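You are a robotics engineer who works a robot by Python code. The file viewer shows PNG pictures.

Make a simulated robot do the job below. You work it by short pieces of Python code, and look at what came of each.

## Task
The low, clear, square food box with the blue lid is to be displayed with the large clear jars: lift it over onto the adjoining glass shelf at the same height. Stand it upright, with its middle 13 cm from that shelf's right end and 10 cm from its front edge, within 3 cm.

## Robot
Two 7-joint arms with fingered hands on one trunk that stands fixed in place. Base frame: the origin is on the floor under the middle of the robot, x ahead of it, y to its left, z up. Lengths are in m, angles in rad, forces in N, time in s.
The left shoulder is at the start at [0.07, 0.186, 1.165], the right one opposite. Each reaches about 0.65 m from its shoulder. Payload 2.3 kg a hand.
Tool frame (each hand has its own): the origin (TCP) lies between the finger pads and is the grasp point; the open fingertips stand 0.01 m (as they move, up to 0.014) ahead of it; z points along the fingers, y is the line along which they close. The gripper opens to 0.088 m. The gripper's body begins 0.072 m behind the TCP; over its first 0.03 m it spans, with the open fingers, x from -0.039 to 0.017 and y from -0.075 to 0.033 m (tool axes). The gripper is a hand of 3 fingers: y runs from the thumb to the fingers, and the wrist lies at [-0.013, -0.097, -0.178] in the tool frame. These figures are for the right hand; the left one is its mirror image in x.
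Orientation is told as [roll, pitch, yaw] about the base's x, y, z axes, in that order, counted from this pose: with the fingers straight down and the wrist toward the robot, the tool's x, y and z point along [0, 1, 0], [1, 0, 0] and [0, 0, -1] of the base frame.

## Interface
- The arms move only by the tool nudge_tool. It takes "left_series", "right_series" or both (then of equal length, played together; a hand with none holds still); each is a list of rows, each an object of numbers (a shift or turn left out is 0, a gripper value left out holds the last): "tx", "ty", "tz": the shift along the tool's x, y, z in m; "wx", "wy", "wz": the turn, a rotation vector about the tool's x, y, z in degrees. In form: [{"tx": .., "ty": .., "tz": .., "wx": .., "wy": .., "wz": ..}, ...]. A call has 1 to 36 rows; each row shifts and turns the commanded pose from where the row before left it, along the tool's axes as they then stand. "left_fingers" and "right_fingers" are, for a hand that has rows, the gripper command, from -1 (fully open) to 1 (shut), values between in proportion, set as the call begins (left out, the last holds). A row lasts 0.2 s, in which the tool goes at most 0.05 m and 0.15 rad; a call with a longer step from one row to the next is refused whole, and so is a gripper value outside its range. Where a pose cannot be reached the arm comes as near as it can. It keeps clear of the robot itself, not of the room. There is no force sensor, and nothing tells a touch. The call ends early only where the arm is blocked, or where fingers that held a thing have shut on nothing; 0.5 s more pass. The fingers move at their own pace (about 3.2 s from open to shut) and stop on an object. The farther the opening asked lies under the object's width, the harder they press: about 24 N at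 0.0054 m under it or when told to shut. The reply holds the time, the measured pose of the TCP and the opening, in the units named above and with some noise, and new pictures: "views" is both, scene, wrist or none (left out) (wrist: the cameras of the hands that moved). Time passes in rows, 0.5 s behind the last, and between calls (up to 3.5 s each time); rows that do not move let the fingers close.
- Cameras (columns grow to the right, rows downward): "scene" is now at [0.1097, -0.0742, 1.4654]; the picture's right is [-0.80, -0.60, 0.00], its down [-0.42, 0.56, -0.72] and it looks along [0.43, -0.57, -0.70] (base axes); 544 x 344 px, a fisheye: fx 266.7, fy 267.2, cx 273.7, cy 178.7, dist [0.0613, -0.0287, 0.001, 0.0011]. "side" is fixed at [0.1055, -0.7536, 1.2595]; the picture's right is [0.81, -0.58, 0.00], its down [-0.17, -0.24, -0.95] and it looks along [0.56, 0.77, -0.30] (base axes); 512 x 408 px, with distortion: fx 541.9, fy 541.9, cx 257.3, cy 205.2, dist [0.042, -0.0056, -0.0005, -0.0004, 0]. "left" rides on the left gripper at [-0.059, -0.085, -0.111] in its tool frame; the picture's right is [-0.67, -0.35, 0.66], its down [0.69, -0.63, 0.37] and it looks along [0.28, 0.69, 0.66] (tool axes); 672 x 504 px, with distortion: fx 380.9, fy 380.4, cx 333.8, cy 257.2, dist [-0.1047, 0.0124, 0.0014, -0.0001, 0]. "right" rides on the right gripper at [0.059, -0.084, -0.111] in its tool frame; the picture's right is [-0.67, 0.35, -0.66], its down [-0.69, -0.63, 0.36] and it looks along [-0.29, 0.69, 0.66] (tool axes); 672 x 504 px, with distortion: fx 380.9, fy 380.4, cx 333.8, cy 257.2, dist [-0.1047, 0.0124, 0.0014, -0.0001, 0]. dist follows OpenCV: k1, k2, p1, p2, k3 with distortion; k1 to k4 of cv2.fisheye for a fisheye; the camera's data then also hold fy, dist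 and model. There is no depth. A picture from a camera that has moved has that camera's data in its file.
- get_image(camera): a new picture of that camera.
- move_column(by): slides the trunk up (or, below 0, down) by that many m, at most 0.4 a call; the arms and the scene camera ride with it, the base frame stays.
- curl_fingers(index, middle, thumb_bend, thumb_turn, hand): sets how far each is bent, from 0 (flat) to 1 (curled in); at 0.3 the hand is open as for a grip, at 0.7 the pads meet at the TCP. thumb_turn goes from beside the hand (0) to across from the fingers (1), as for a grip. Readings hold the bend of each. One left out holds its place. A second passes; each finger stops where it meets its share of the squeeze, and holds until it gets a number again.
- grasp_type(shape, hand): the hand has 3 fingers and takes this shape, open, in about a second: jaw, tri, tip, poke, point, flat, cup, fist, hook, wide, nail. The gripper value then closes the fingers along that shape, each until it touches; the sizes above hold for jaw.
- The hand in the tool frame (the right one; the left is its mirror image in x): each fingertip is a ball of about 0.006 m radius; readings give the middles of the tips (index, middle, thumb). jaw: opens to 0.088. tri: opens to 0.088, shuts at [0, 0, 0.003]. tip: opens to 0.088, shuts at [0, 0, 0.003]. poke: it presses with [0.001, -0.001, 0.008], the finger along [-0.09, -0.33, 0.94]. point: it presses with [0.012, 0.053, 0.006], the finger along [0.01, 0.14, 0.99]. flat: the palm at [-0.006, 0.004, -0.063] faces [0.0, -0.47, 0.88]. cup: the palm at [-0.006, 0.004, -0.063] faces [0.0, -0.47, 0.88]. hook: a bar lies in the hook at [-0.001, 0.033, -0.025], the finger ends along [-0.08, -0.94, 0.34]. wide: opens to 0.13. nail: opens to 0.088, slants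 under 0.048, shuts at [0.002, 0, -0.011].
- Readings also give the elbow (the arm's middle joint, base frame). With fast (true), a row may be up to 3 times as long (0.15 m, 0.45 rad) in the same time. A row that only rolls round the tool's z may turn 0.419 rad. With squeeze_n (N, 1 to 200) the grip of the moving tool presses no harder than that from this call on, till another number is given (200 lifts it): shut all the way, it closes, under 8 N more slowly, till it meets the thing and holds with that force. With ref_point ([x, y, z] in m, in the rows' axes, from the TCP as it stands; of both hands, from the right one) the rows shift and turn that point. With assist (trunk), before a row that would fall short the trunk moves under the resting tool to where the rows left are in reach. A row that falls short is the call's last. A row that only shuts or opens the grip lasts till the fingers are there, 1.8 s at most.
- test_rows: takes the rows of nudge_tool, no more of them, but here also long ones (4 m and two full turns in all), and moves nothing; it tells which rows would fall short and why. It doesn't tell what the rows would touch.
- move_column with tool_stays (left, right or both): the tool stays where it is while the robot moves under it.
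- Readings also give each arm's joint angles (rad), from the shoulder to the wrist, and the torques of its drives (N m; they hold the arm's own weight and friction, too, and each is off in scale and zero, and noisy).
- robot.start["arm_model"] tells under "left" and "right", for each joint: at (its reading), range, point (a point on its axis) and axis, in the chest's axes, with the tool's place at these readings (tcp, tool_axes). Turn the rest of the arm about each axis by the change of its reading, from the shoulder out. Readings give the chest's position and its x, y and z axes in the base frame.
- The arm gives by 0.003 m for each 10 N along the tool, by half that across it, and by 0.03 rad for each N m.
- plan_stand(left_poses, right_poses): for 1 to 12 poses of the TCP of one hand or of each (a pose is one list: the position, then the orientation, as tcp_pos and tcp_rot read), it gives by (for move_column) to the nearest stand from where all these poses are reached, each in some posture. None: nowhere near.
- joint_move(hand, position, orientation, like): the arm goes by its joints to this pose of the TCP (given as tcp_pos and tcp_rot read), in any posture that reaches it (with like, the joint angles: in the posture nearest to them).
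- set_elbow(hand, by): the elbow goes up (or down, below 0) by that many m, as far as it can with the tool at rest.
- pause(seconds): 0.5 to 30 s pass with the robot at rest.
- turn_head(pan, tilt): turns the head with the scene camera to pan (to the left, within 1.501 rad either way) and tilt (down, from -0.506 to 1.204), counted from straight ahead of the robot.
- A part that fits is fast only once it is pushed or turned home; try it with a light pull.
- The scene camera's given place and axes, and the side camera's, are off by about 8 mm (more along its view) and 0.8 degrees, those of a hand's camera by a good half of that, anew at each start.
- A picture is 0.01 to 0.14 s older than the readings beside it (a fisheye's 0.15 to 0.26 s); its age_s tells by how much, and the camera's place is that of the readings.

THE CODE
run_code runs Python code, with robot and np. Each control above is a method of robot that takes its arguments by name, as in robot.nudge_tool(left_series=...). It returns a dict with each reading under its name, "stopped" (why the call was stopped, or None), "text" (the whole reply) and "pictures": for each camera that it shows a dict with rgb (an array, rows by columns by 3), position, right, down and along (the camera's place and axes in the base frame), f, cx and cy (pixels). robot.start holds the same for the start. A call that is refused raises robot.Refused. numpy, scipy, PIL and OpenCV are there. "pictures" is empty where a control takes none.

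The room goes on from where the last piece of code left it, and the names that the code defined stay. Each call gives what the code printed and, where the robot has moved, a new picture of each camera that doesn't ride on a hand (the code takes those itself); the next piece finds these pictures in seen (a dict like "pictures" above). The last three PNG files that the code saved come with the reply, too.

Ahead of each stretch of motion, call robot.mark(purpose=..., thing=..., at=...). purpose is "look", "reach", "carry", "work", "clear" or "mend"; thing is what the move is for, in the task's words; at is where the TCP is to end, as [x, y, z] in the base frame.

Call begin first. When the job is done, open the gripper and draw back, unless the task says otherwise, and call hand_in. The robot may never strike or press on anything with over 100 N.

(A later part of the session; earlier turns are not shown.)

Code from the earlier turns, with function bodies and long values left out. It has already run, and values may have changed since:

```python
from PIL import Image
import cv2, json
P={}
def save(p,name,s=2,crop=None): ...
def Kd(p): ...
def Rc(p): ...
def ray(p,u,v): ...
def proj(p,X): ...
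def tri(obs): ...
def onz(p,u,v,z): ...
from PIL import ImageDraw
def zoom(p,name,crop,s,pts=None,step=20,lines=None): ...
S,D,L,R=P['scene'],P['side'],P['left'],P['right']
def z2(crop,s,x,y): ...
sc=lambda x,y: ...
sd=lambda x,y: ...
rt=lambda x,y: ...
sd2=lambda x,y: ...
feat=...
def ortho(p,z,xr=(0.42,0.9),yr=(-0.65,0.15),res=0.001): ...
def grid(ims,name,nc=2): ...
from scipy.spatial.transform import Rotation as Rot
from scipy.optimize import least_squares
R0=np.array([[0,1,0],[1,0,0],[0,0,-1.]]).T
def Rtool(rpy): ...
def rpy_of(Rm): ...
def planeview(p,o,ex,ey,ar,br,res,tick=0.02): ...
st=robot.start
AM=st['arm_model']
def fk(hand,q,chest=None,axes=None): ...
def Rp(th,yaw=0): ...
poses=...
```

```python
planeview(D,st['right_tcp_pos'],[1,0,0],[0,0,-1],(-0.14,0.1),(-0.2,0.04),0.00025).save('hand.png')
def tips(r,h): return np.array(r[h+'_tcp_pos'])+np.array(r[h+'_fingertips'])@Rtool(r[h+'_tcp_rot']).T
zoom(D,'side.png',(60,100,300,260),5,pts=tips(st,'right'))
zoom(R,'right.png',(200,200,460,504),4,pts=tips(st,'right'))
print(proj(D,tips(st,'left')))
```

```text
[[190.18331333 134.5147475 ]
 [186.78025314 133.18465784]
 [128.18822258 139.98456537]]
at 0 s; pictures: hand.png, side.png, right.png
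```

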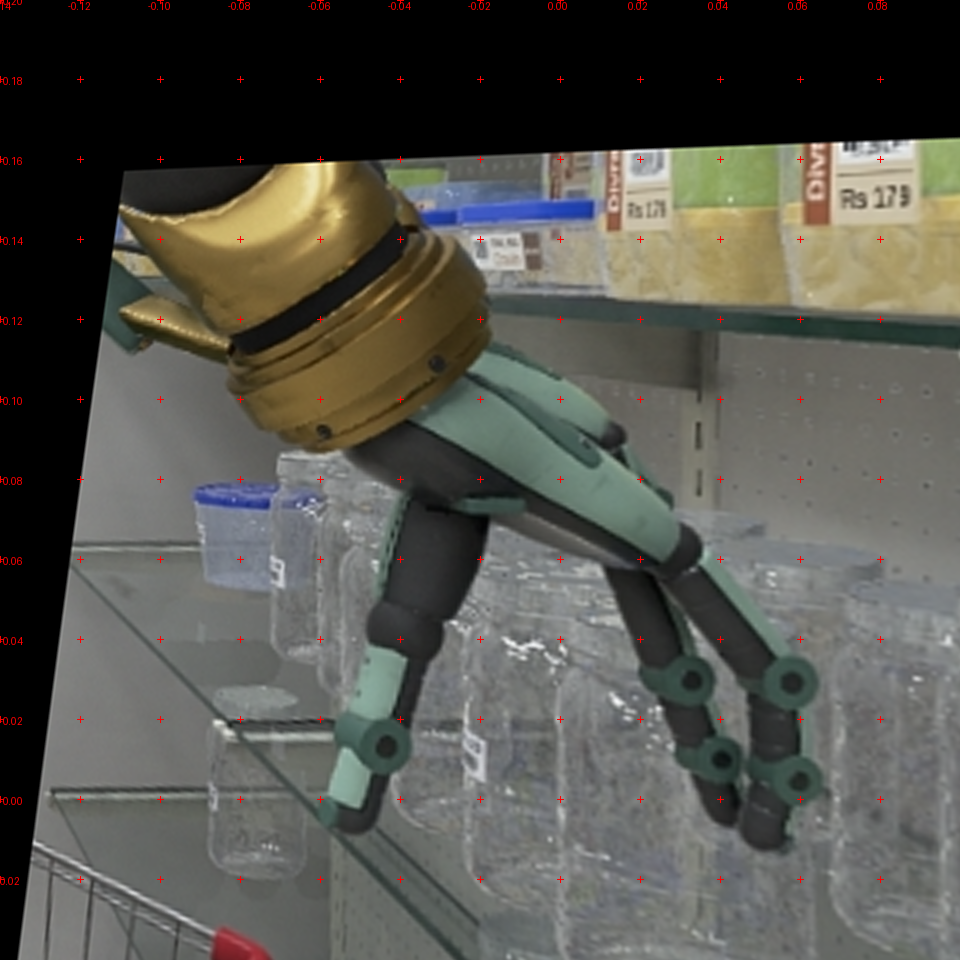

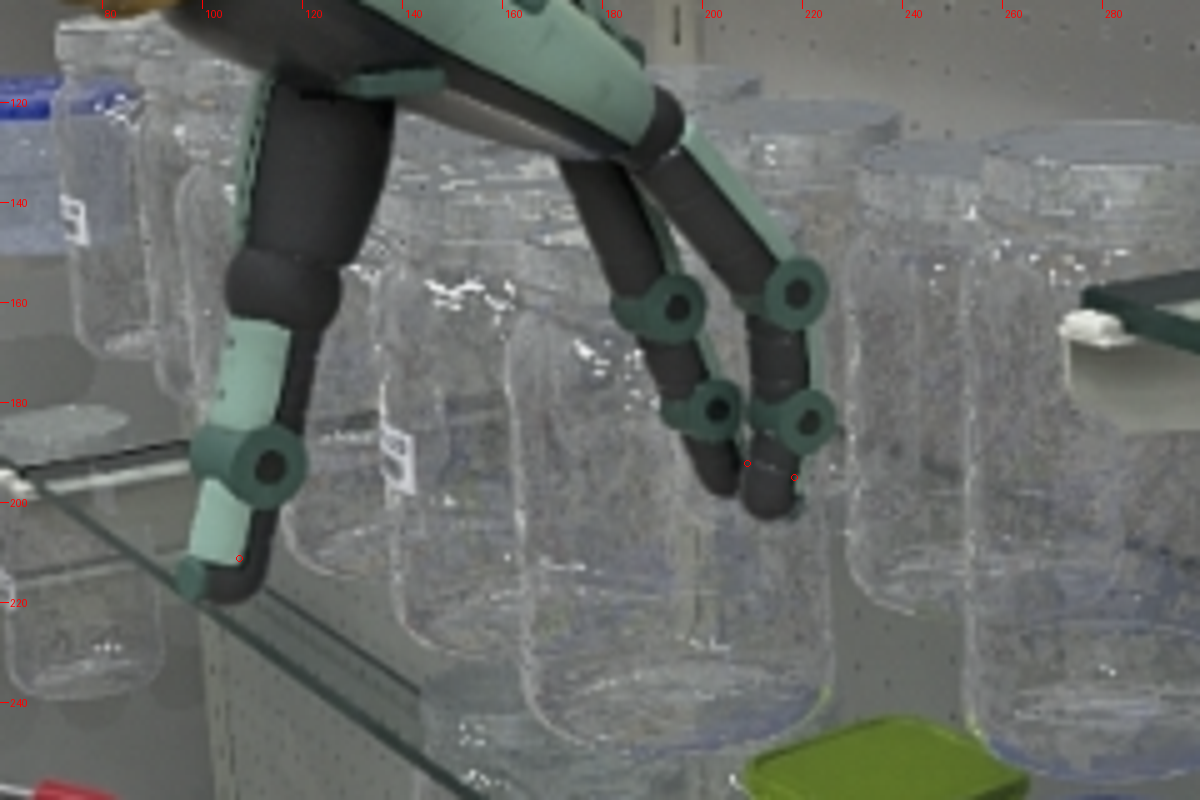

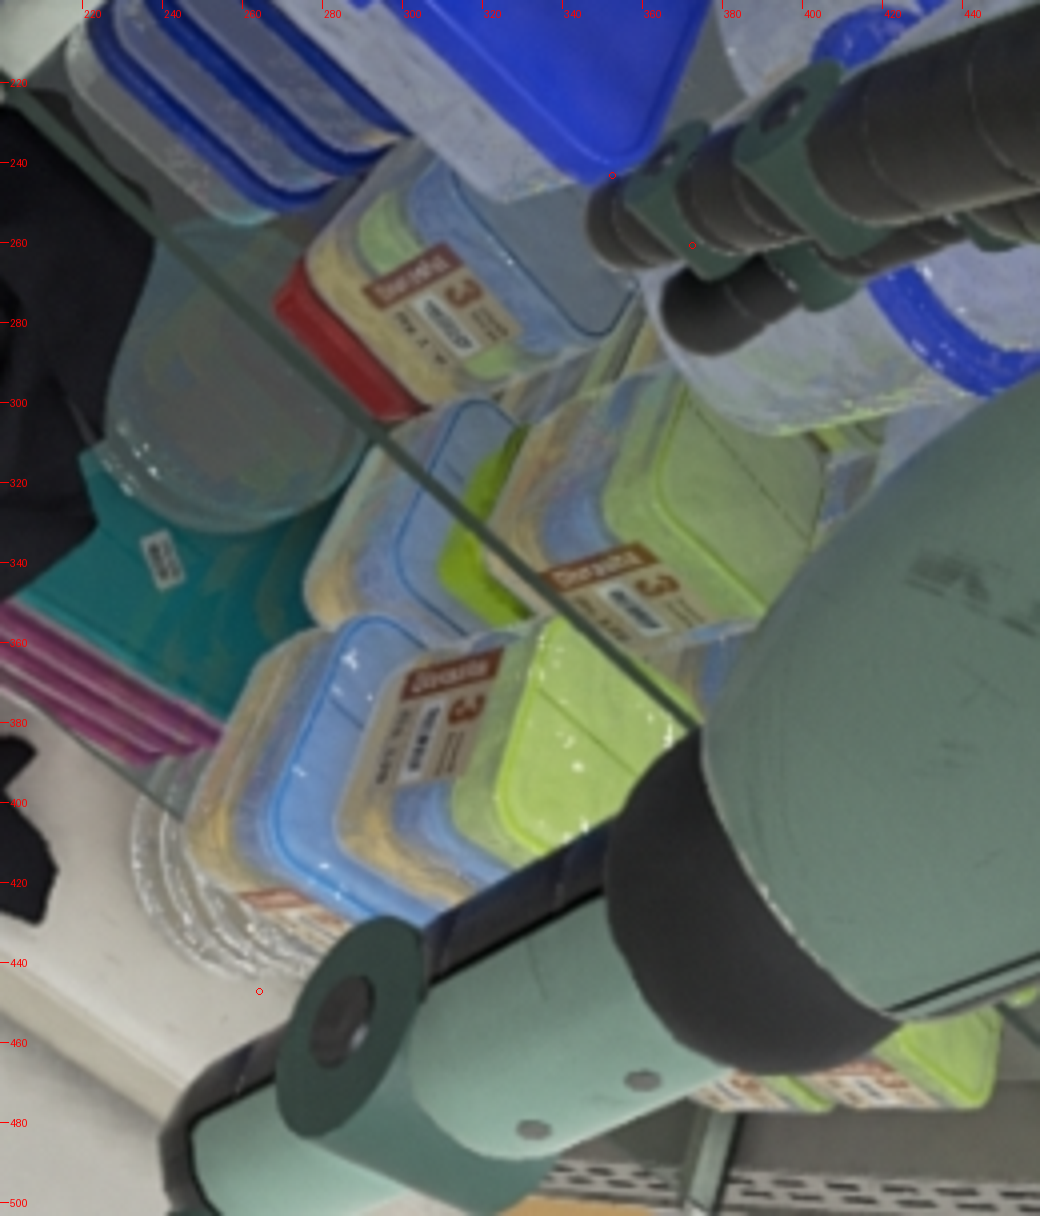

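```python
def ik(hand,pos,Rm,q0,dz=0,w=0.002):
    rg=np.array(AM[hand]['range']); ch=np.array(st['chest position'])+[0,0,dz]
    def f(q):
        p,Rr,_=fk(hand,q,ch)
        return np.r_[p-pos,0.2*Rot.from_matrix(Rr@Rm.T).as_rotvec(),w*(q-q0)]
    s=least_squares(f,np.clip(q0,rg[:,0]+1e-3,rg[:,1]-1e-3),bounds=(rg[:,0],rg[:,1]),max_nfev=40)
    return s.x,np.linalg.norm(s.fun[:6]),np.min(np.minimum(s.x-rg[:,0],rg[:,1]-s.x)),fk(hand,s.x,ch)[2]
keys=[([0.588,-0.352,0.92],57),([0.465,-0.352,0.92],57),([0.42,-0.352,0.903],15),([0.475,-0.352,0.903],4),([0.475,-0.122,0.903],4),([0.42,-0.122,0.92],4),([0.52,-0.122,0.94],4)]
for dz in (-0.1,-0.15,-0.2,-0.25):
    print('dz',dz)
    q=np.array(st['right_joint angles'])
    for p,th in keys:
        q,e,m,pts=ik('right',np.array(p),Rp(th),q,dz)
        print(p,th,q.round(2),round(e,4),round(m,2),'elb',pts[3].round(2))
```

```text
dz -0.1
[0.588, -0.352, 0.92] 57 [ 1.91  0.1  -0.75  1.23 -0.69  0.88  1.07] 0.0001 0.51 elb [ 0.29 -0.23  1.12]
[0.465, -0.352, 0.92] 57 [ 2.11  0.06 -0.84  1.96 -0.66  1.36  0.75] 0.0 0.46 elb [ 0.28 -0.22  1.17]
[0.42, -0.352, 0.903] 15 [ 1.75  0.86 -0.13  1.77 -0.9   2.01 -0.07] 0.0001 0.0 elb [ 0.22 -0.36  1.07]
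[0.475, -0.352, 0.903] 4 [ 1.46  0.74  0.15  1.33 -0.73  1.98  0.06] 0.0 0.03 elb [ 0.24 -0.34  1.02]
[0.475, -0.122, 0.903] 4 [ 1.28  0.42  0.75  1.65 -0.9   2.01 -0.8 ] 0.0001 0.0 elb [ 0.27 -0.26  0.99]
[0.42, -0.122, 0.92] 4 [ 1.14  0.6   0.91  1.95 -1.22  2.01 -1.11] 0.0 0.0 elb [ 0.25 -0.3   0.97]
[0.52, -0.122, 0.94] 4 [ 1.25  0.53  1.05  1.59 -1.    1.69 -0.87] 0.0 0.31 elb [ 0.27 -0.28  0.99]
dz -0.15
[0.588, -0.352, 0.92] 57 [ 2.05  0.08 -0.78  1.26 -0.85  0.84  1.2 ] 0.0001 0.48 elb [ 0.28 -0.22  1.1 ]
[0.465, -0.352, 0.92] 57 [ 2.29  0.01 -0.9   1.98 -0.81  1.26  0.84] 0.0 0.42 elb [ 0.25 -0.21  1.15]
[0.42, -0.352, 0.903] 15 [ 2.05  0.79 -0.38  1.96 -0.87  2.01 -0.03] 0.0001 0.0 elb [ 0.22 -0.35  1.07]
[0.475, -0.352, 0.903] 4 [ 1.76  0.74 -0.05  1.57 -0.72  1.99  0.05] 0.0 0.02 elb [ 0.24 -0.34  1.02]
[0.475, -0.122, 0.903] 4 [ 1.47  0.48  0.73  1.87 -0.86  2.01 -0.89] 0.0001 0.0 elb [ 0.28 -0.28  0.98]
[0.42, -0.122, 0.92] 4 [ 1.33  0.65  0.88  2.16 -1.15  2.01 -1.21] 0.0 0.0 elb [ 0.26 -0.31  0.95]
[0.52, -0.122, 0.94] 4 [ 1.43  0.6   1.04  1.78 -0.91  1.68 -0.96] 0.0 0.33 elb [ 0.27 -0.3   0.97]
dz -0.2
[0.588, -0.352, 0.92] 57 [ 2.17  0.08 -0.8   1.23 -1.04  0.8   1.36] 0.0 0.48 elb [ 0.27 -0.22  1.08]
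[0.465, -0.352, 0.92] 57 [ 2.47 -0.02 -0.93  1.95 -0.98  1.15  0.97] 0.0 0.38 elb [ 0.23 -0.2   1.13]
[0.42, -0.352, 0.903] 15 [ 2.28  0.63 -0.58  2.1  -0.79  2.01  0.09] 0.0001 0.0 elb [ 0.22 -0.33  1.07]
[0.475, -0.352, 0.903] 4 [ 2.02  0.66 -0.26  1.74 -0.65  1.99  0.11] 0.0 0.02 elb [ 0.24 -0.33  1.02]
[0.475, -0.122, 0.903] 4 [ 1.69  0.5   0.69  2.05 -0.74  2.01 -0.91] 0.0001 0.0 elb [ 0.28 -0.28  0.97]
[0.42, -0.122, 0.92] 4 [ 1.54  0.68  0.87  2.34 -1.02  2.01 -1.27] 0.0 0.0 elb [ 0.26 -0.32  0.94]
[0.52, -0.122, 0.94] 4 [ 1.62  0.64  1.02  1.92 -0.78  1.65 -1.01] 0.0 0.36 elb [ 0.27 -0.31  0.96]
dz -0.25
[0.588, -0.352, 0.92] 57 [ 2.27  0.09 -0.82  1.13 -1.26  0.77  1.58] 0.0001 0.49 elb [ 0.26 -0.22  1.05]
[0.465, -0.352, 0.92] 57 [ 2.61 -0.05 -0.95  1.87 -1.17  1.05  1.15] 0.0 0.35 elb [ 0.2  -0.19  1.11]
[0.42, -0.352, 0.903] 15 [ 2.48  0.48 -0.72  2.19 -0.74  1.94  0.22] 0.0001 0.07 elb [ 0.21 -0.3   1.06]
[0.475, -0.352, 0.903] 4 [ 2.25  0.56 -0.42  1.87 -0.59  1.94  0.19] 0.0 0.07 elb [ 0.23 -0.31  1.02]
[0.475, -0.122, 0.903] 4 [ 1.96  0.46  0.61  2.18 -0.54  2.01 -0.84] 0.0001 0.0 elb [ 0.27 -0.28  0.98]
[0.42, -0.122, 0.92] 4 [ 1.79  0.69  0.86  2.47 -0.81  2.01 -1.26] 0.0001 0.0 elb [ 0.26 -0.32  0.94]
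[0.52, -0.122, 0.94] 4 [ 1.83  0.65  0.98  2.01 -0.62  1.61 -1.03] 0.0 0.39 elb [ 0.26 -0.31  0.95]
at 0 s; pictures: none, as the robot has not moved
```

```python
def rows_from(p0,Rm0,poses):
    rows=[];p=np.array(p0,float);Rm=Rm0
    for p1,R1 in poses:
        t=Rm.T@(np.array(p1)-p); w=np.degrees(Rot.from_matrix(Rm.T@R1).as_rotvec())
        rows.append(dict(tx=float(t[0]),ty=float(t[1]),tz=float(t[2]),wx=float(w[0]),wy=float(w[1]),wz=float(w[2])))
        p=np.array(p1,float);Rm=R1
    return rows
keys=[([0.48,-0.352,0.96],57),([0.588,-0.352,0.92],57),([0.465,-0.352,0.92],57),([0.43,-0.352,0.903],15),([0.475,-0.352,0.903],4),([0.475,-0.352,0.94],4),([0.475,-0.122,0.94],4),([0.475,-0.122,0.903],4),([0.43,-0.122,0.903],4),([0.52,-0.122,0.94],4),([0.40,-0.14,0.96],30)]
for dz in (0.15,0.2,0.25,0.3):
    rows=rows_from(st['right_tcp_pos'],Rtool(st['right_tcp_rot']),[(np.array(p)+[0,0,dz],Rp(th)) for p,th in keys])
    r=robot.test_rows(right_series=rows); print(dz,r['text'],[k for k in r])
```

```text
0.15 right hand would fall short: row 11 (row 11: joint 4 at its end (1 is at the shoulder); short by 0.031 m and 0.122 rad; the last pose is in reach with the trunk moved by 0.1 m; with assist the robot looks for a place from which the rows are in reach)
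right fingertips at the last pose, as now bent (base frame): [[0.426, -0.134, 1.152], [0.427, -0.148, 1.152], [0.376, -0.139, 1.066]] ['stopped', 'text', 'right hand would fall short', 'right fingertips at the last pose, as now bent (base frame)', 'pictures']
0.2 right hand would fall short: row 11 (row 11: joint 4 at its end (1 is at the shoulder); short by 0.044 m and 0.157 rad; the last pose is in reach with the trunk moved by -0.15 m; with assist the robot looks for a place from which the rows are in reach)
right fingertips at the last pose, as now bent (base frame): [[0.426, -0.134, 1.202], [0.427, -0.148, 1.202], [0.376, -0.139, 1.116]] ['stopped', 'text', 'right hand would fall short', 'right fingertips at the last pose, as now bent (base frame)', 'pictures']
0.25 right hand would fall short: row 11 (row 11: joint 4 at its end (1 is at the shoulder); short by 0.048 m and 0.157 rad; the last pose is in reach with the trunk moved by -0.1 m; with assist the robot looks for a place from which the rows are in reach)
right fingertips at the last pose, as now bent (base frame): [[0.426, -0.133, 1.252], [0.427, -0.147, 1.252], [0.376, -0.139, 1.166]] ['stopped', 'text', 'right hand would fall short', 'right fingertips at the last pose, as now bent (base frame)', 'pictures']
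0.3 right hand would fall short: row 11 (row 11: joint 4 at its end (1 is at the shoulder); short by 0.032 m and 0.105 rad; the last pose is in reach with the trunk moved by -0.05 m; with assist the robot looks for a place from which the rows are in reach)
right fingertips at the last pose, as now bent (base frame): [[0.426, -0.133, 1.302], [0.427, -0.147, 1.302], [0.376, -0.138, 1.216]] ['stopped', 'text', 'right hand would fall short', 'right fingertips at the last pose, as now bent (base frame)', 'pictures']
at 0 s; pictures: scene, side
```

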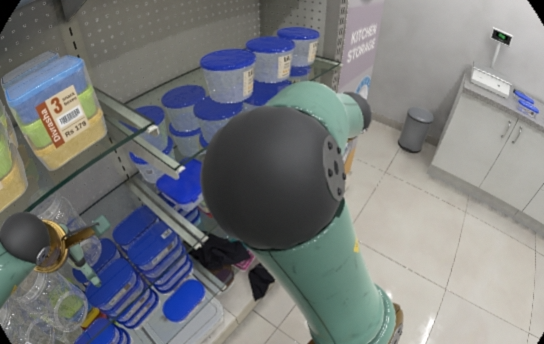

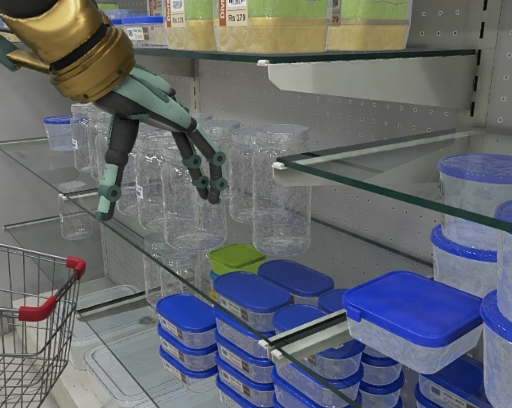

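```python
lf=lambda x,y:(L,*z2((380,0),4.5,x,y))
rt2=lambda x,y:(R,*z2((0,0),2,x,y))
rt3=lambda x,y:(R,*z2((200,200),4,x,y))
sd3=lambda x,y:(D,*z2((60,100),5,x,y))
for p,n in ((S,'scene'),(D,'side'),(L,'left'),(R,'right')): p['name']=n
CN=['scene','side','left','right']
def corr(p,c):
    q=dict(p);Rm=Rc(p);U,_,Vt=np.linalg.svd(Rm);Rm=U@Vt
    q['position']=np.array(p['position'])+Rm@c[:3];R2=Rm@Rot.from_rotvec(c[3:]).as_matrix()
    q['right'],q['down'],q['along']=R2.T;return q
def ring(cx,cy,yaw,a,r,z,n=8):
    P_=[]
    for k,(sx,sy) in enumerate(((1,1),(-1,1),(-1,-1),(1,-1))):
        t=np.linspace(0,np.pi/2,n)+k*np.pi/2
        P_.append(np.c_[sx*(a-r)+r*np.cos(t),sy*(a-r)+r*np.sin(t)])
    P_=np.vstack(P_);P_=np.vstack([P_,P_[:1]]);c,s=np.cos(yaw),np.sin(yaw)
    return np.c_[cx+c*P_[:,0]-s*P_[:,1],cy+s*P_[:,0]+c*P_[:,1],np.full(len(P_),z)]
def pdist(uv,pt):
    a=uv[:-1];b=uv[1:];d=b-a;t=np.clip(((pt-a)*d).sum(1)/((d*d).sum(1)+1e-12),0,1);e=pt-(a+t[:,None]*d);n=np.linalg.norm(e,axis=1);i=n.argmin()
    return n[i]*np.sign(d[i,0]*e[i,1]-d[i,1]*e[i,0])
T=tips(st,'right');TL=tips(st,'left')
lf2=lambda x,y:(L,*z2((0,0),1.5,x,y))
known=[(rt3(630,226),T[0],2),(rt3(708,308),T[1],2),(rt3(235,1150),T[2],5),(sd3(718,470),T[0],1.5),(sd3(768,492),T[1],1.5),(sd3(228,570),T[2],1.5),
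 (lf2(472,367),TL[0],2),(lf2(447,396),TL[1],2),(lf2(606,668),TL[2],5),(sc(343,990),TL[2],2)]
feat['price']=[sc(581,819),lf(875,736)]
feat['backjoint']=[sc(452,625),lf(328,223),rt(757,338)]
feat['slot1']=[sc(433,589),lf(250,118),rt(842,259)]
boxobs={0:{'top':[[sd(*p) for p in [(560,291),(650,252),(750,210),(800,203),(860,211),(950,242),(1100,299),(1200,338)]],
 [rt(*p) for p in [(600,569),(680,474),(725,452),(775,470),(850,555),(950,660),(1015,735),(1029,790),(1000,870),(965,960)]],[lf(770,12),lf(720,80)]],
 'skirt':[[sd(*p) for p in [(620,445),(750,510),(870,568),(940,586),(1010,585),(1070,553),(1200,474)]],[rt(*p) for p in [(570,725),(680,836),(760,920),(840,997)]],[lf(*p) for p in [(760,207),(900,243),(1050,287),(1150,303),(1250,288)]]],
 'bot':[[sd(*p) for p in [(580,545),(700,610),(850,695),(930,720),(990,705),(1100,637),(1170,592)]],[rt(*p) for p in [(520,805),(600,880),(700,972),(770,1032)]],[lf(*p) for p in [(850,303),(1000,347),(1150,396),(1220,404)]]]}}
edgeobs=[[sd(10,472),sd(100,532),sd(300,673),sd(580,872),sd2(20,388),sd2(300,588)],[rt2(10,58),rt2(220,268),rt2(500,535),rt2(730,742)],[lf(1300,972),lf(1100,1145),lf(880,1332)]]
def unpack(x):
    C={n:x[6*i:6*i+6] for i,n in enumerate(CN)};g=x[24:33];k=33
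    B={b:x[k+3*i:k+3*i+3] for i,b in enumerate(boxobs)};k+=3*len(boxobs)
    F={f:x[k+3*i:k+3*i+3] for i,f in enumerate(feat)}
    return C,g,B,F
def resid(x):
    C,g,B,F=unpack(x);a,r,zt,zs,ab,rb,zg,xe,ye=g;out=[];cache={}
    def cp(p):
        if id(p) not in cache: cache[id(p)]=corr(p,C[p['name']])
        return cache[id(p)]
    for n in CN:
        s=1 if n in('scene','side') else .6
        out+=list(C[n][:3]/(np.array([.006,.006,.01])*s))+list(C[n][3:]/(.011*s))
    for (p,u,v),X,s in known: out+=list((proj(cp(p),X)[0]-[u,v])/s)
    for f in feat:
        for p,u,v in feat[f]: out+=list((proj(cp(p),F[f])[0]-[u,v])/1.0)
    for b in boxobs:
        rings={'top':ring(*B[b],a-0.001,r,zt),'skirt':ring(*B[b],a,r,zs),'bot':ring(*B[b],ab,rb,zg+0.001)}
        for k in boxobs[b]:
            for grp in boxobs[b][k]:
                uv=proj(cp(grp[0][0]),rings[k]); out+=[pdist(uv,np.array(o[1:]))/1.0 for o in grp]
    ys=np.linspace(-0.65,1.0,60);E=np.c_[xe+ye*(ys+0.25),ys,np.full(60,zg-0.003)]
    for grp in edgeobs:
        p=cp(grp[0][0]);c=(E-p['position'])@Rc(p);ok=(c[:,2]>0.02)&(np.hypot(c[:,0],c[:,1])<1.6*c[:,2])
        uv=proj(p,E[ok]); out+=[pdist(uv,np.array(o[1:]))/1.0 for o in grp]
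    return np.array(out)
B0={0:[0.642,-0.354,0.05]}
def BA():
    global CC,G,BB,FF
    x0=np.r_[np.zeros(24),[0.075,0.025,0.933,0.92,0.063,0.02,0.872,0.488,0],np.concatenate([B0[b] for b in boxobs]),np.concatenate([tri(feat[f])[0] for f in feat])]
    s=least_squares(resid,x0,loss='soft_l1',f_scale=2,x_scale=0.01,max_nfev=30)
    CC,G,BB,FF=unpack(s.x); sg=unpack(np.sqrt(np.diag(np.linalg.inv(s.jac.T@s.jac))))
    print('rms',np.sqrt((s.fun**2).mean()),'max',abs(s.fun).max())
    for n in CN: print(n,CC[n].round(4))
    for n,v,e in zip('a r zt zs ab rb zg xe ye'.split(),G,sg[1]): print(n,round(v,4),'+-',round(e,4))
    for b in BB: print('box',b,BB[b].round(4),sg[2][b].round(4))
    for f in FF: print(f,FF[f].round(4))
BA()
def cal(p,name=None): return corr(p,CC[name or p['name']])
def boxlines(b):
    a,r,zt,zs,ab,rb,zg,xe,ye=G
    return [ring(*b,a-.001,r,zt),ring(*b,a,r,zs),ring(*b,ab,rb,zg+.001)]
zoom(cal(D),'side.png',(240,230,512,408),5,lines=boxlines(BB[0]))
grid([ortho(cal(p),G[6],(0.42,0.92),(-0.65,0.2),0.0012) for p in (S,D,L,R)],'o2.png')
```

```text
rms 0.8080931451047213 max 2.965212743427425
scene [-0.0031  0.0009  0.0014 -0.0036 -0.0073  0.0003]
side [-0.0119 -0.0142  0.0017 -0.0251  0.0326 -0.0025]
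left [ 0.0008 -0.0006 -0.0075 -0.0005  0.0036 -0.0086]
right [-0.0028 -0.0061  0.0152 -0.0025  0.0128 -0.0055]
a 0.0807 +- 0.0011
r 0.0322 +- 0.0026
zt 0.9179 +- 0.0036
zs 0.9145 +- 0.0032
ab 0.0693 +- 0.0018
rb 0.023 +- 0.0036
zg 0.8693 +- 0.0042
xe 0.4982 +- 0.0029
ye -0.0062 +- 0.0054
box 0 [ 0.6633 -0.3585  0.0634] [0.0038 0.0019 0.01  ]
clipL [ 0.5002 -0.2386  0.8544]
clipR [ 0.4991 -0.2695  0.8556]
tab [ 0.584  -0.324   0.9117]
upclip [ 0.4967 -0.2682  1.1142]
upcorner [ 0.504  -0.2577  1.119 ]
topclip [ 0.496  -0.2354  1.2278]
price [ 0.6308 -0.2143  0.8167]
backjoint [ 0.9023 -0.2562  0.8561]
slot1 [ 0.9105 -0.2563  0.9031]
at 0 s; pictures: side.png, o2.png
```

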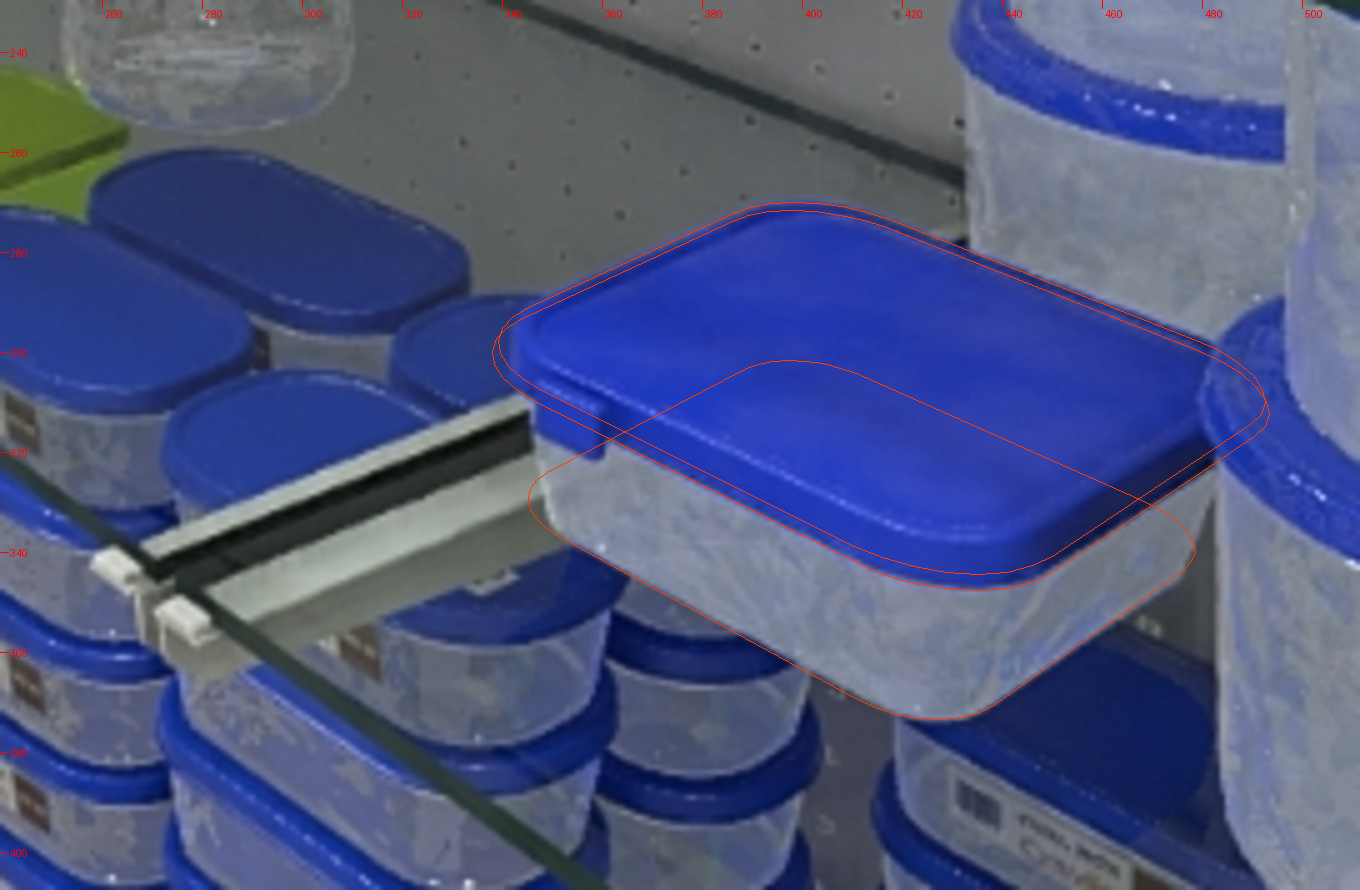

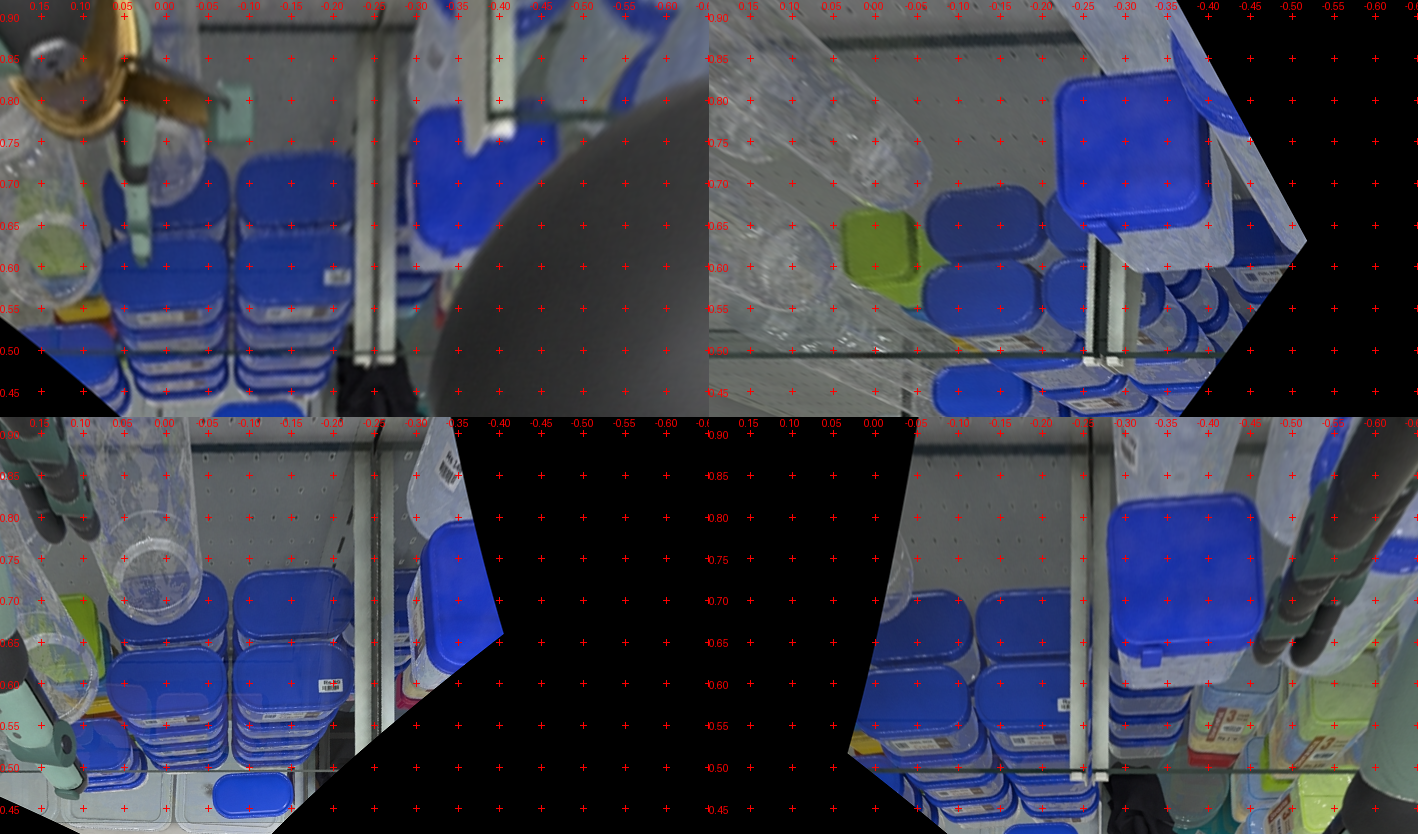

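```python
robot.mark(purpose="reach",thing="low clear square food box with the blue lid",at=[0.303,-0.339,0.943])
r=robot.move_column(by=-0.18); print(r['text'])
def snap(*cams):
    out=[]
    for c in cams:
        rr=robot.get_image(camera=c);p=rr['pictures'][c];p['name']=c;p['r']={k:v for k,v in rr.items() if k!='pictures'};out.append(p)
    return out
S1,D1,L1,R1=snap(*CN)
print(R1['r'].keys())
zoom(R1,'right.png',(0,0,672,504),2);zoom(L1,'left.png',(0,0,672,504),2)
r1=r
```

```text
time: 2.8
left_tcp_pos: [0.4589, -0.0109, 0.9362]
left_tcp_rot: [0.002, 0.003, -0.001]
left_opening: 0.0877
left_shape: jaw
left_bend: [0.3, 0.3, 0.3, 0.97]
left_fingertips: [[-0.005, 0.049, 0.002], [0.009, 0.0507, 0.0021], [0.0001, -0.0499, 0.0011]]
left_joint angles: [2.377, 0.045, 1.031, 1.414, 1.84, 1.082, -1.885]
left_joint torques: [4.59, 1.35, 1.24, -1.92, -0.33, -0.23, 0.05]
left_elbow: [0.2382, 0.1765, 1.1426]
right_tcp_pos: [0.3032, -0.3391, 0.9455]
right_tcp_rot: [0.002, 0.002, 0.001]
right_opening: 0.0874
right_shape: jaw
right_bend: [0.3, 0.3, 0.3, 0.97]
right_fingertips: [[0.0048, 0.049, 0.0025], [-0.0091, 0.0506, 0.0022], [0.0001, -0.05, 0.0009]]
right_joint angles: [2.745, -0.241, -1.241, 2.138, -1.93, 1.155, 1.407]
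right_joint torques: [2.65, -0.83, -0.85, -1.86, 0.42, 0.02, 0.0]
right_elbow: [0.1668, -0.1524, 1.1898]
trunk travel left (down, up): [-0.543, 0.297]
chest position: [0.0035, -0.0018, 0.9844]
chest axes: [[1.0, 0.0, -0.0039], [0.0, 1.0, 0.0015], [0.0039, -0.0015, 1.0]]
head pan, tilt: [-0.929, 0.768]
dict_keys(['stopped', 'text', 'taken'])
at 3 s; pictures: scene, side, right.png, left.png
```

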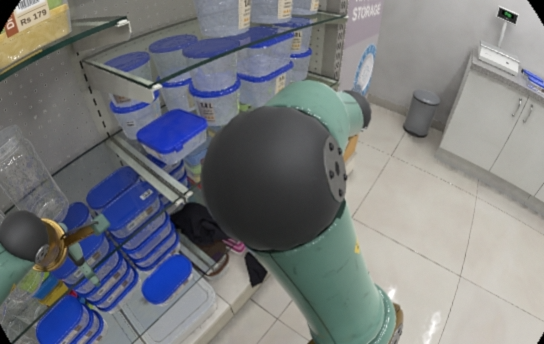

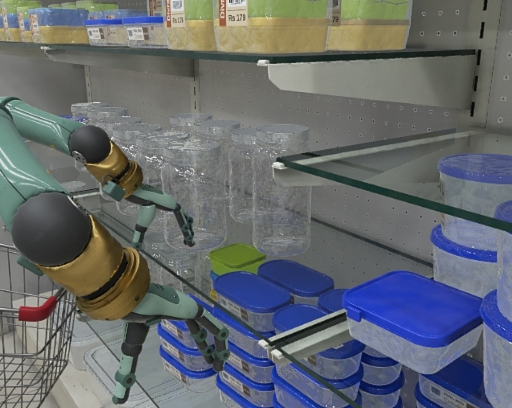

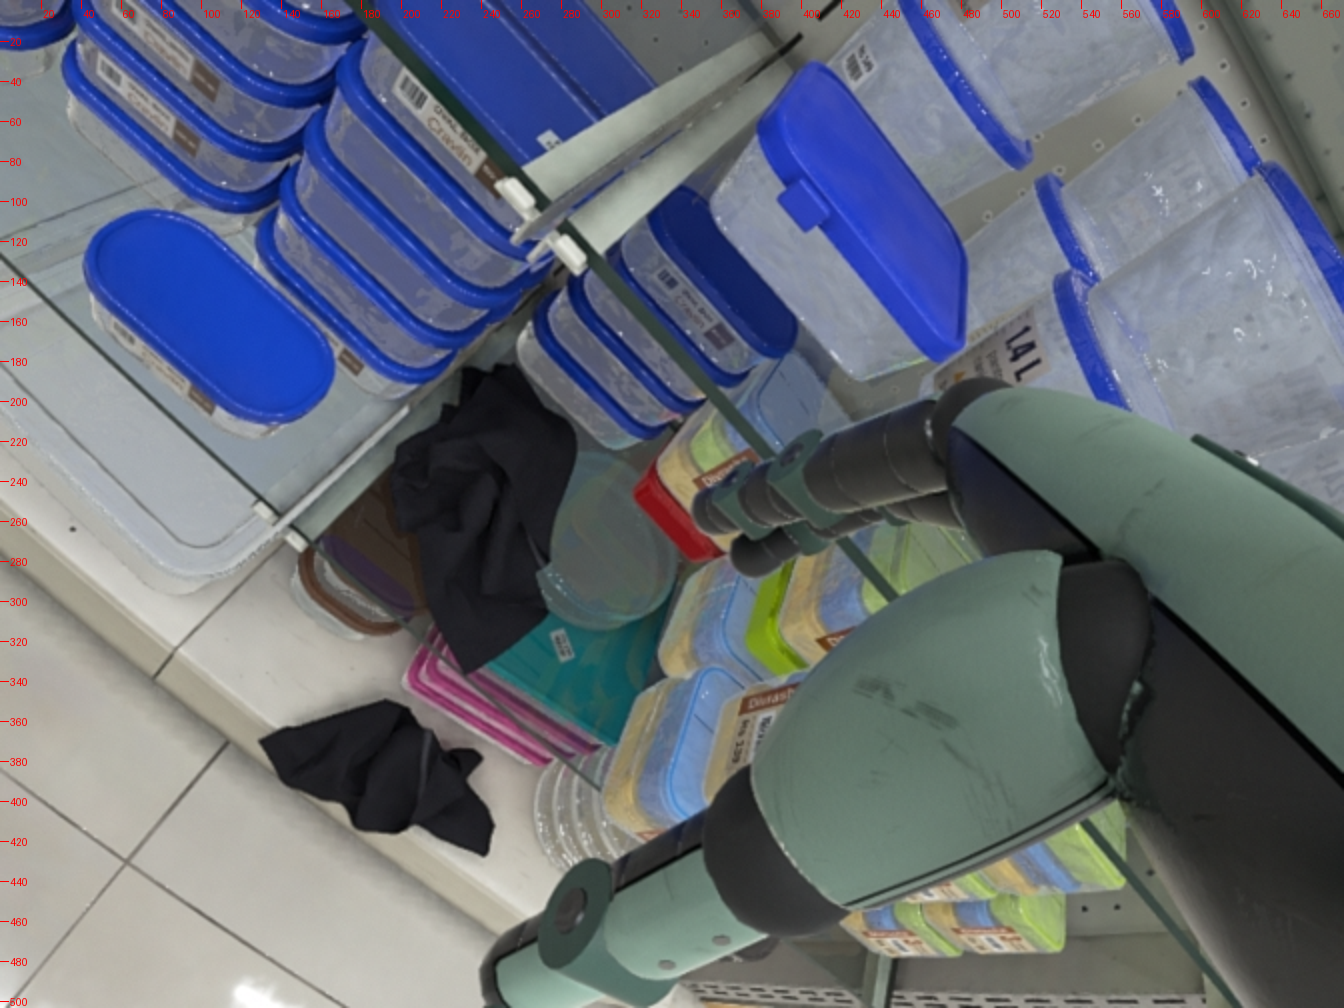

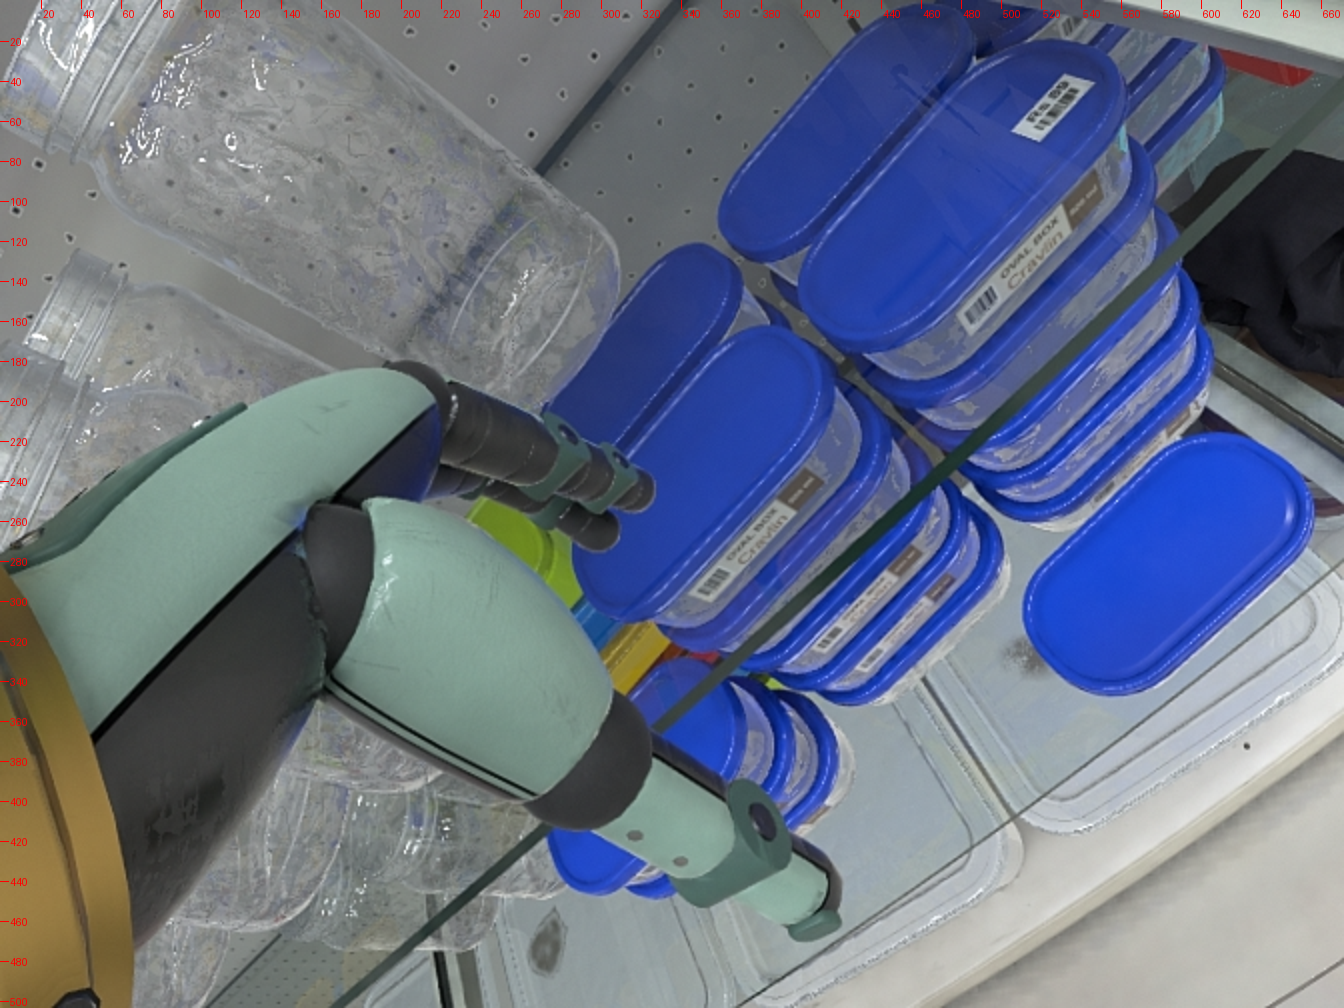

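```python
zoom(R1,'right.png',(220,10,500,210),5)
zoom(D1,'side.png',(90,190,260,408),5,pts=np.vstack([tips(r1,'right'),tips(r1,'left')]))
zoom(S1,'scene.png',(60,60,240,300),5)
```

```text
at 3 s; pictures: right.png, side.png, scene.png
```

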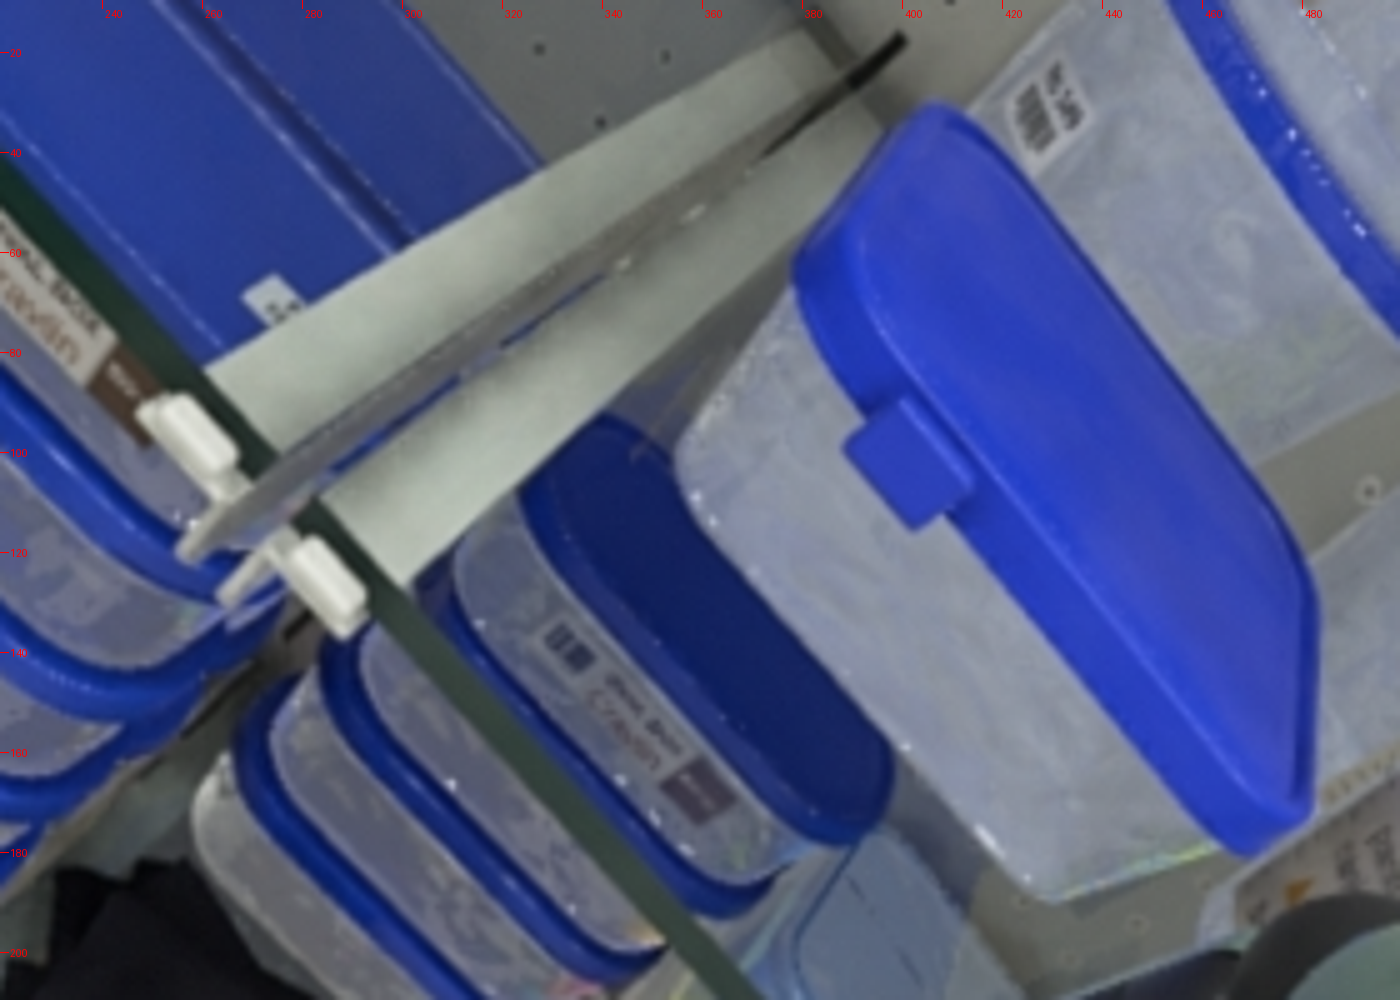

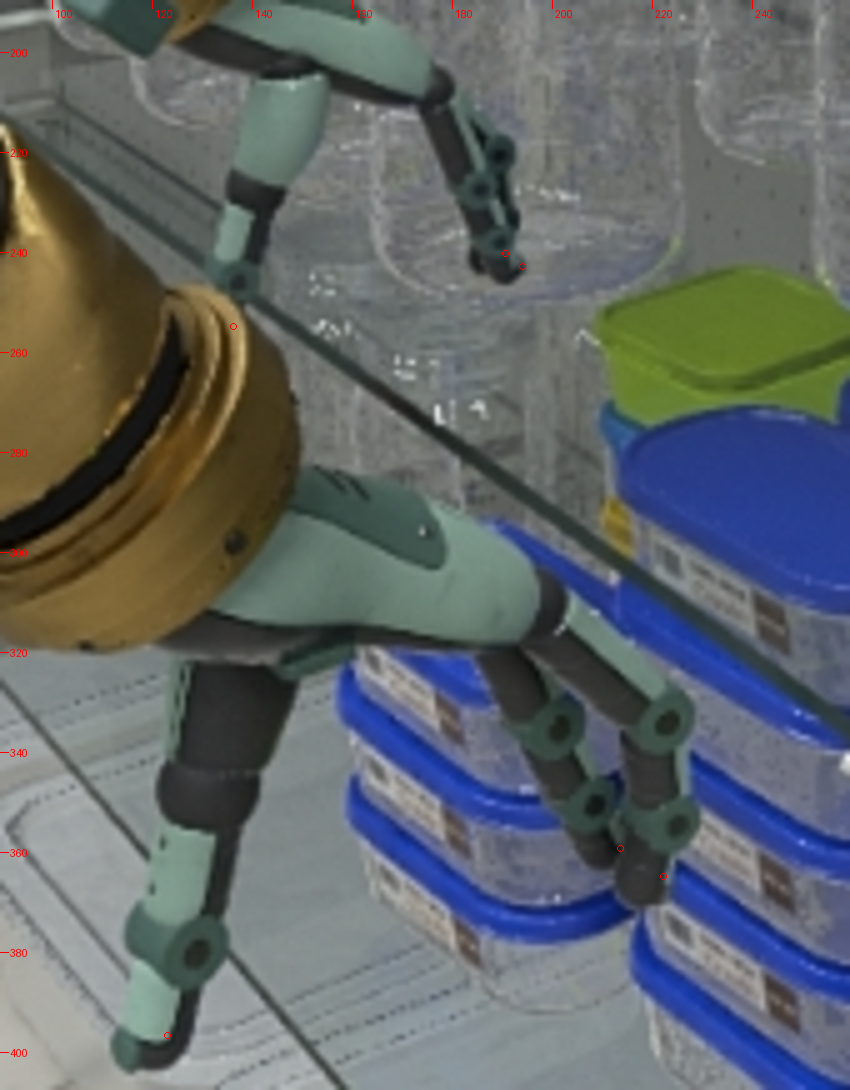

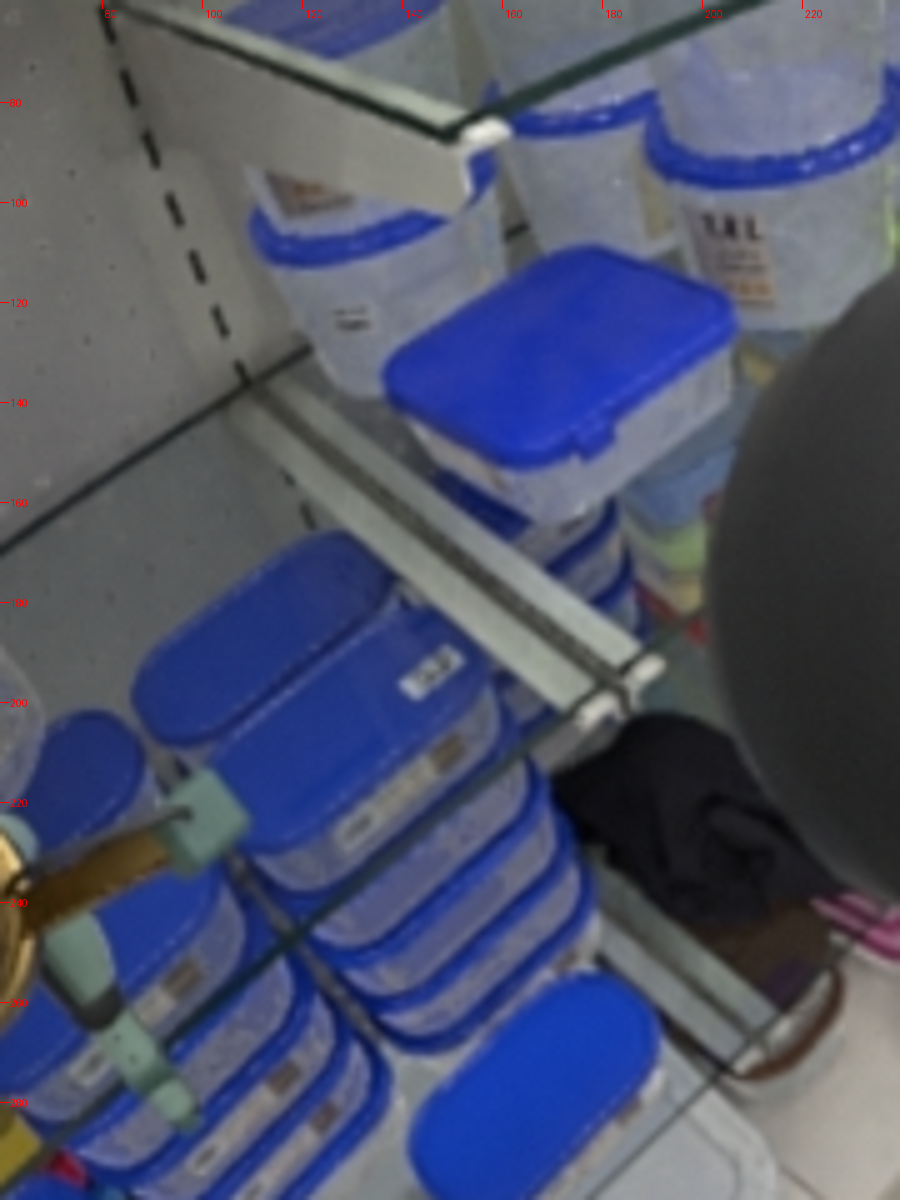

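```python
def ob(p,crop,s): return lambda x,y:(p,*z2(crop,s,x,y))
a_=ob(R1,(220,10),5); d_=ob(D1,(90,190),5); s_=ob(S1,(60,60),5); l_=ob(L1,(0,0),2); a2=ob(R1,(0,0),2)
T1=tips(r1,'right');TL1=tips(r1,'left')
known+=[(d_(598,847),T1[0],1.5),(d_(640,884),T1[1],1.5),(d_(158,1042),T1[2],1.5),(d_(506,268),TL1[0],1.5)]
feat['clipL']+=[a_(192,433),s_(597,708)];feat['clipR']+=[a_(322,585),s_(644,670)];feat['tab']+=[a_(908,464),s_(594,438)]
feat['upclip']+=[s_(485,135)];feat['price']+=[s_(432,674),l_(1052,108)];feat['backjoint']+=[a_(852,80),s_(248,385)];feat['slot1']+=[s_(221,321)]
feat['rs149']=[rt(838,420),a_(1047,112),s_(352,320),lf(578,32)]
feat['lowclipL']=[rt2(207,586),a2(265,513)];feat['lowclipR']=[rt2(233,610),a2(296,539)]
feat['tile']=[rt2(107,867),a2(127,862)];feat['dot']=[rt2(58,582),a2(73,529),l_(1247,746),lf2(947,578)]
bo=boxobs[0]
bo['top']+=[[a_(*p) for p in [(830,197),(895,122),(935,102),(990,135),(1100,275),(1200,408),(1290,530),(1319,620),(1316,750)]],[s_(*p) for p in [(450,315),(540,262),(590,246),(670,270)]],[sd(513,335)]]
bo['skirt']+=[[a_(*p) for p in [(793,275),(825,355),(1000,580),(1100,707),(1200,828),(1245,856)]],[s_(*p) for p in [(440,437),(520,468),(670,383)]],[sd(513,375)]]
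bo['bot']+=[[a_(*p) for p in [(710,540),(800,647),(900,762),(1010,880)]]]
edgeobs+=[[a_(20,205),a_(130,322),a_(450,672),a_(700,955),a2(1100,835),a2(1250,1000)],[l_(1330,108),l_(1000,420),l_(700,690),l_(350,995)],[s_(520,750),s_(200,1022),s_(20,1160)]]
BA()
zoom(cal(R1),'right.png',(220,10,500,210),5,lines=boxlines(BB[0]))
grid([ortho(cal(p),G[6],(0.42,0.92),(-0.65,0.2),0.0012) for p in (S1,D,L,R1)],'o2.png')
```

```text
rms 8.50488673119149 max 133.4442229225597
scene [-0.0002 -0.0047  0.0049 -0.0147 -0.0106 -0.0061]
side [-0.0049 -0.0061  0.0056 -0.0113  0.015   0.0077]
left [ 0.0006 -0.0011 -0.0061 -0.0061  0.0056 -0.0002]
right [ 0.0002 -0.0065  0.0173 -0.0003 -0.0054 -0.0039]
a 0.0787 +- 0.0005
r 0.0353 +- 0.0018
zt 0.921 +- 0.0014
zs 0.9146 +- 0.0012
ab 0.0684 +- 0.0012
rb 0.0249 +- 0.0035
zg 0.871 +- 0.0013
xe 0.4931 +- 0.0015
ye 0.0056 +- 0.0034
box 0 [ 0.6553 -0.3523  0.0626] [0.0017 0.0011 0.0091]
clipL [ 0.4919 -0.2365  0.8621]
clipR [ 0.492  -0.2664  0.8612]
tab [ 0.5766 -0.3196  0.9146]
upclip [ 0.4929 -0.2672  1.1144]
upcorner [ 0.4992 -0.2573  1.1198]
topclip [ 0.4924 -0.2361  1.2278]
price [ 0.6378 -0.2162  0.7991]
backjoint [ 0.8881 -0.2505  0.8586]
slot1 [ 0.8949 -0.2508  0.9053]
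rs149 [ 0.7749 -0.2941  0.9241]
lowclipL [ 0.4871 -0.2369  0.5339]
lowclipR [ 0.4782 -0.2652  0.5538]
tile [ 0.2951 -0.3399  0.3071]
dot [ 0.4923 -0.0976  0.2205]
at 3 s; pictures: right.png, o2.png
```

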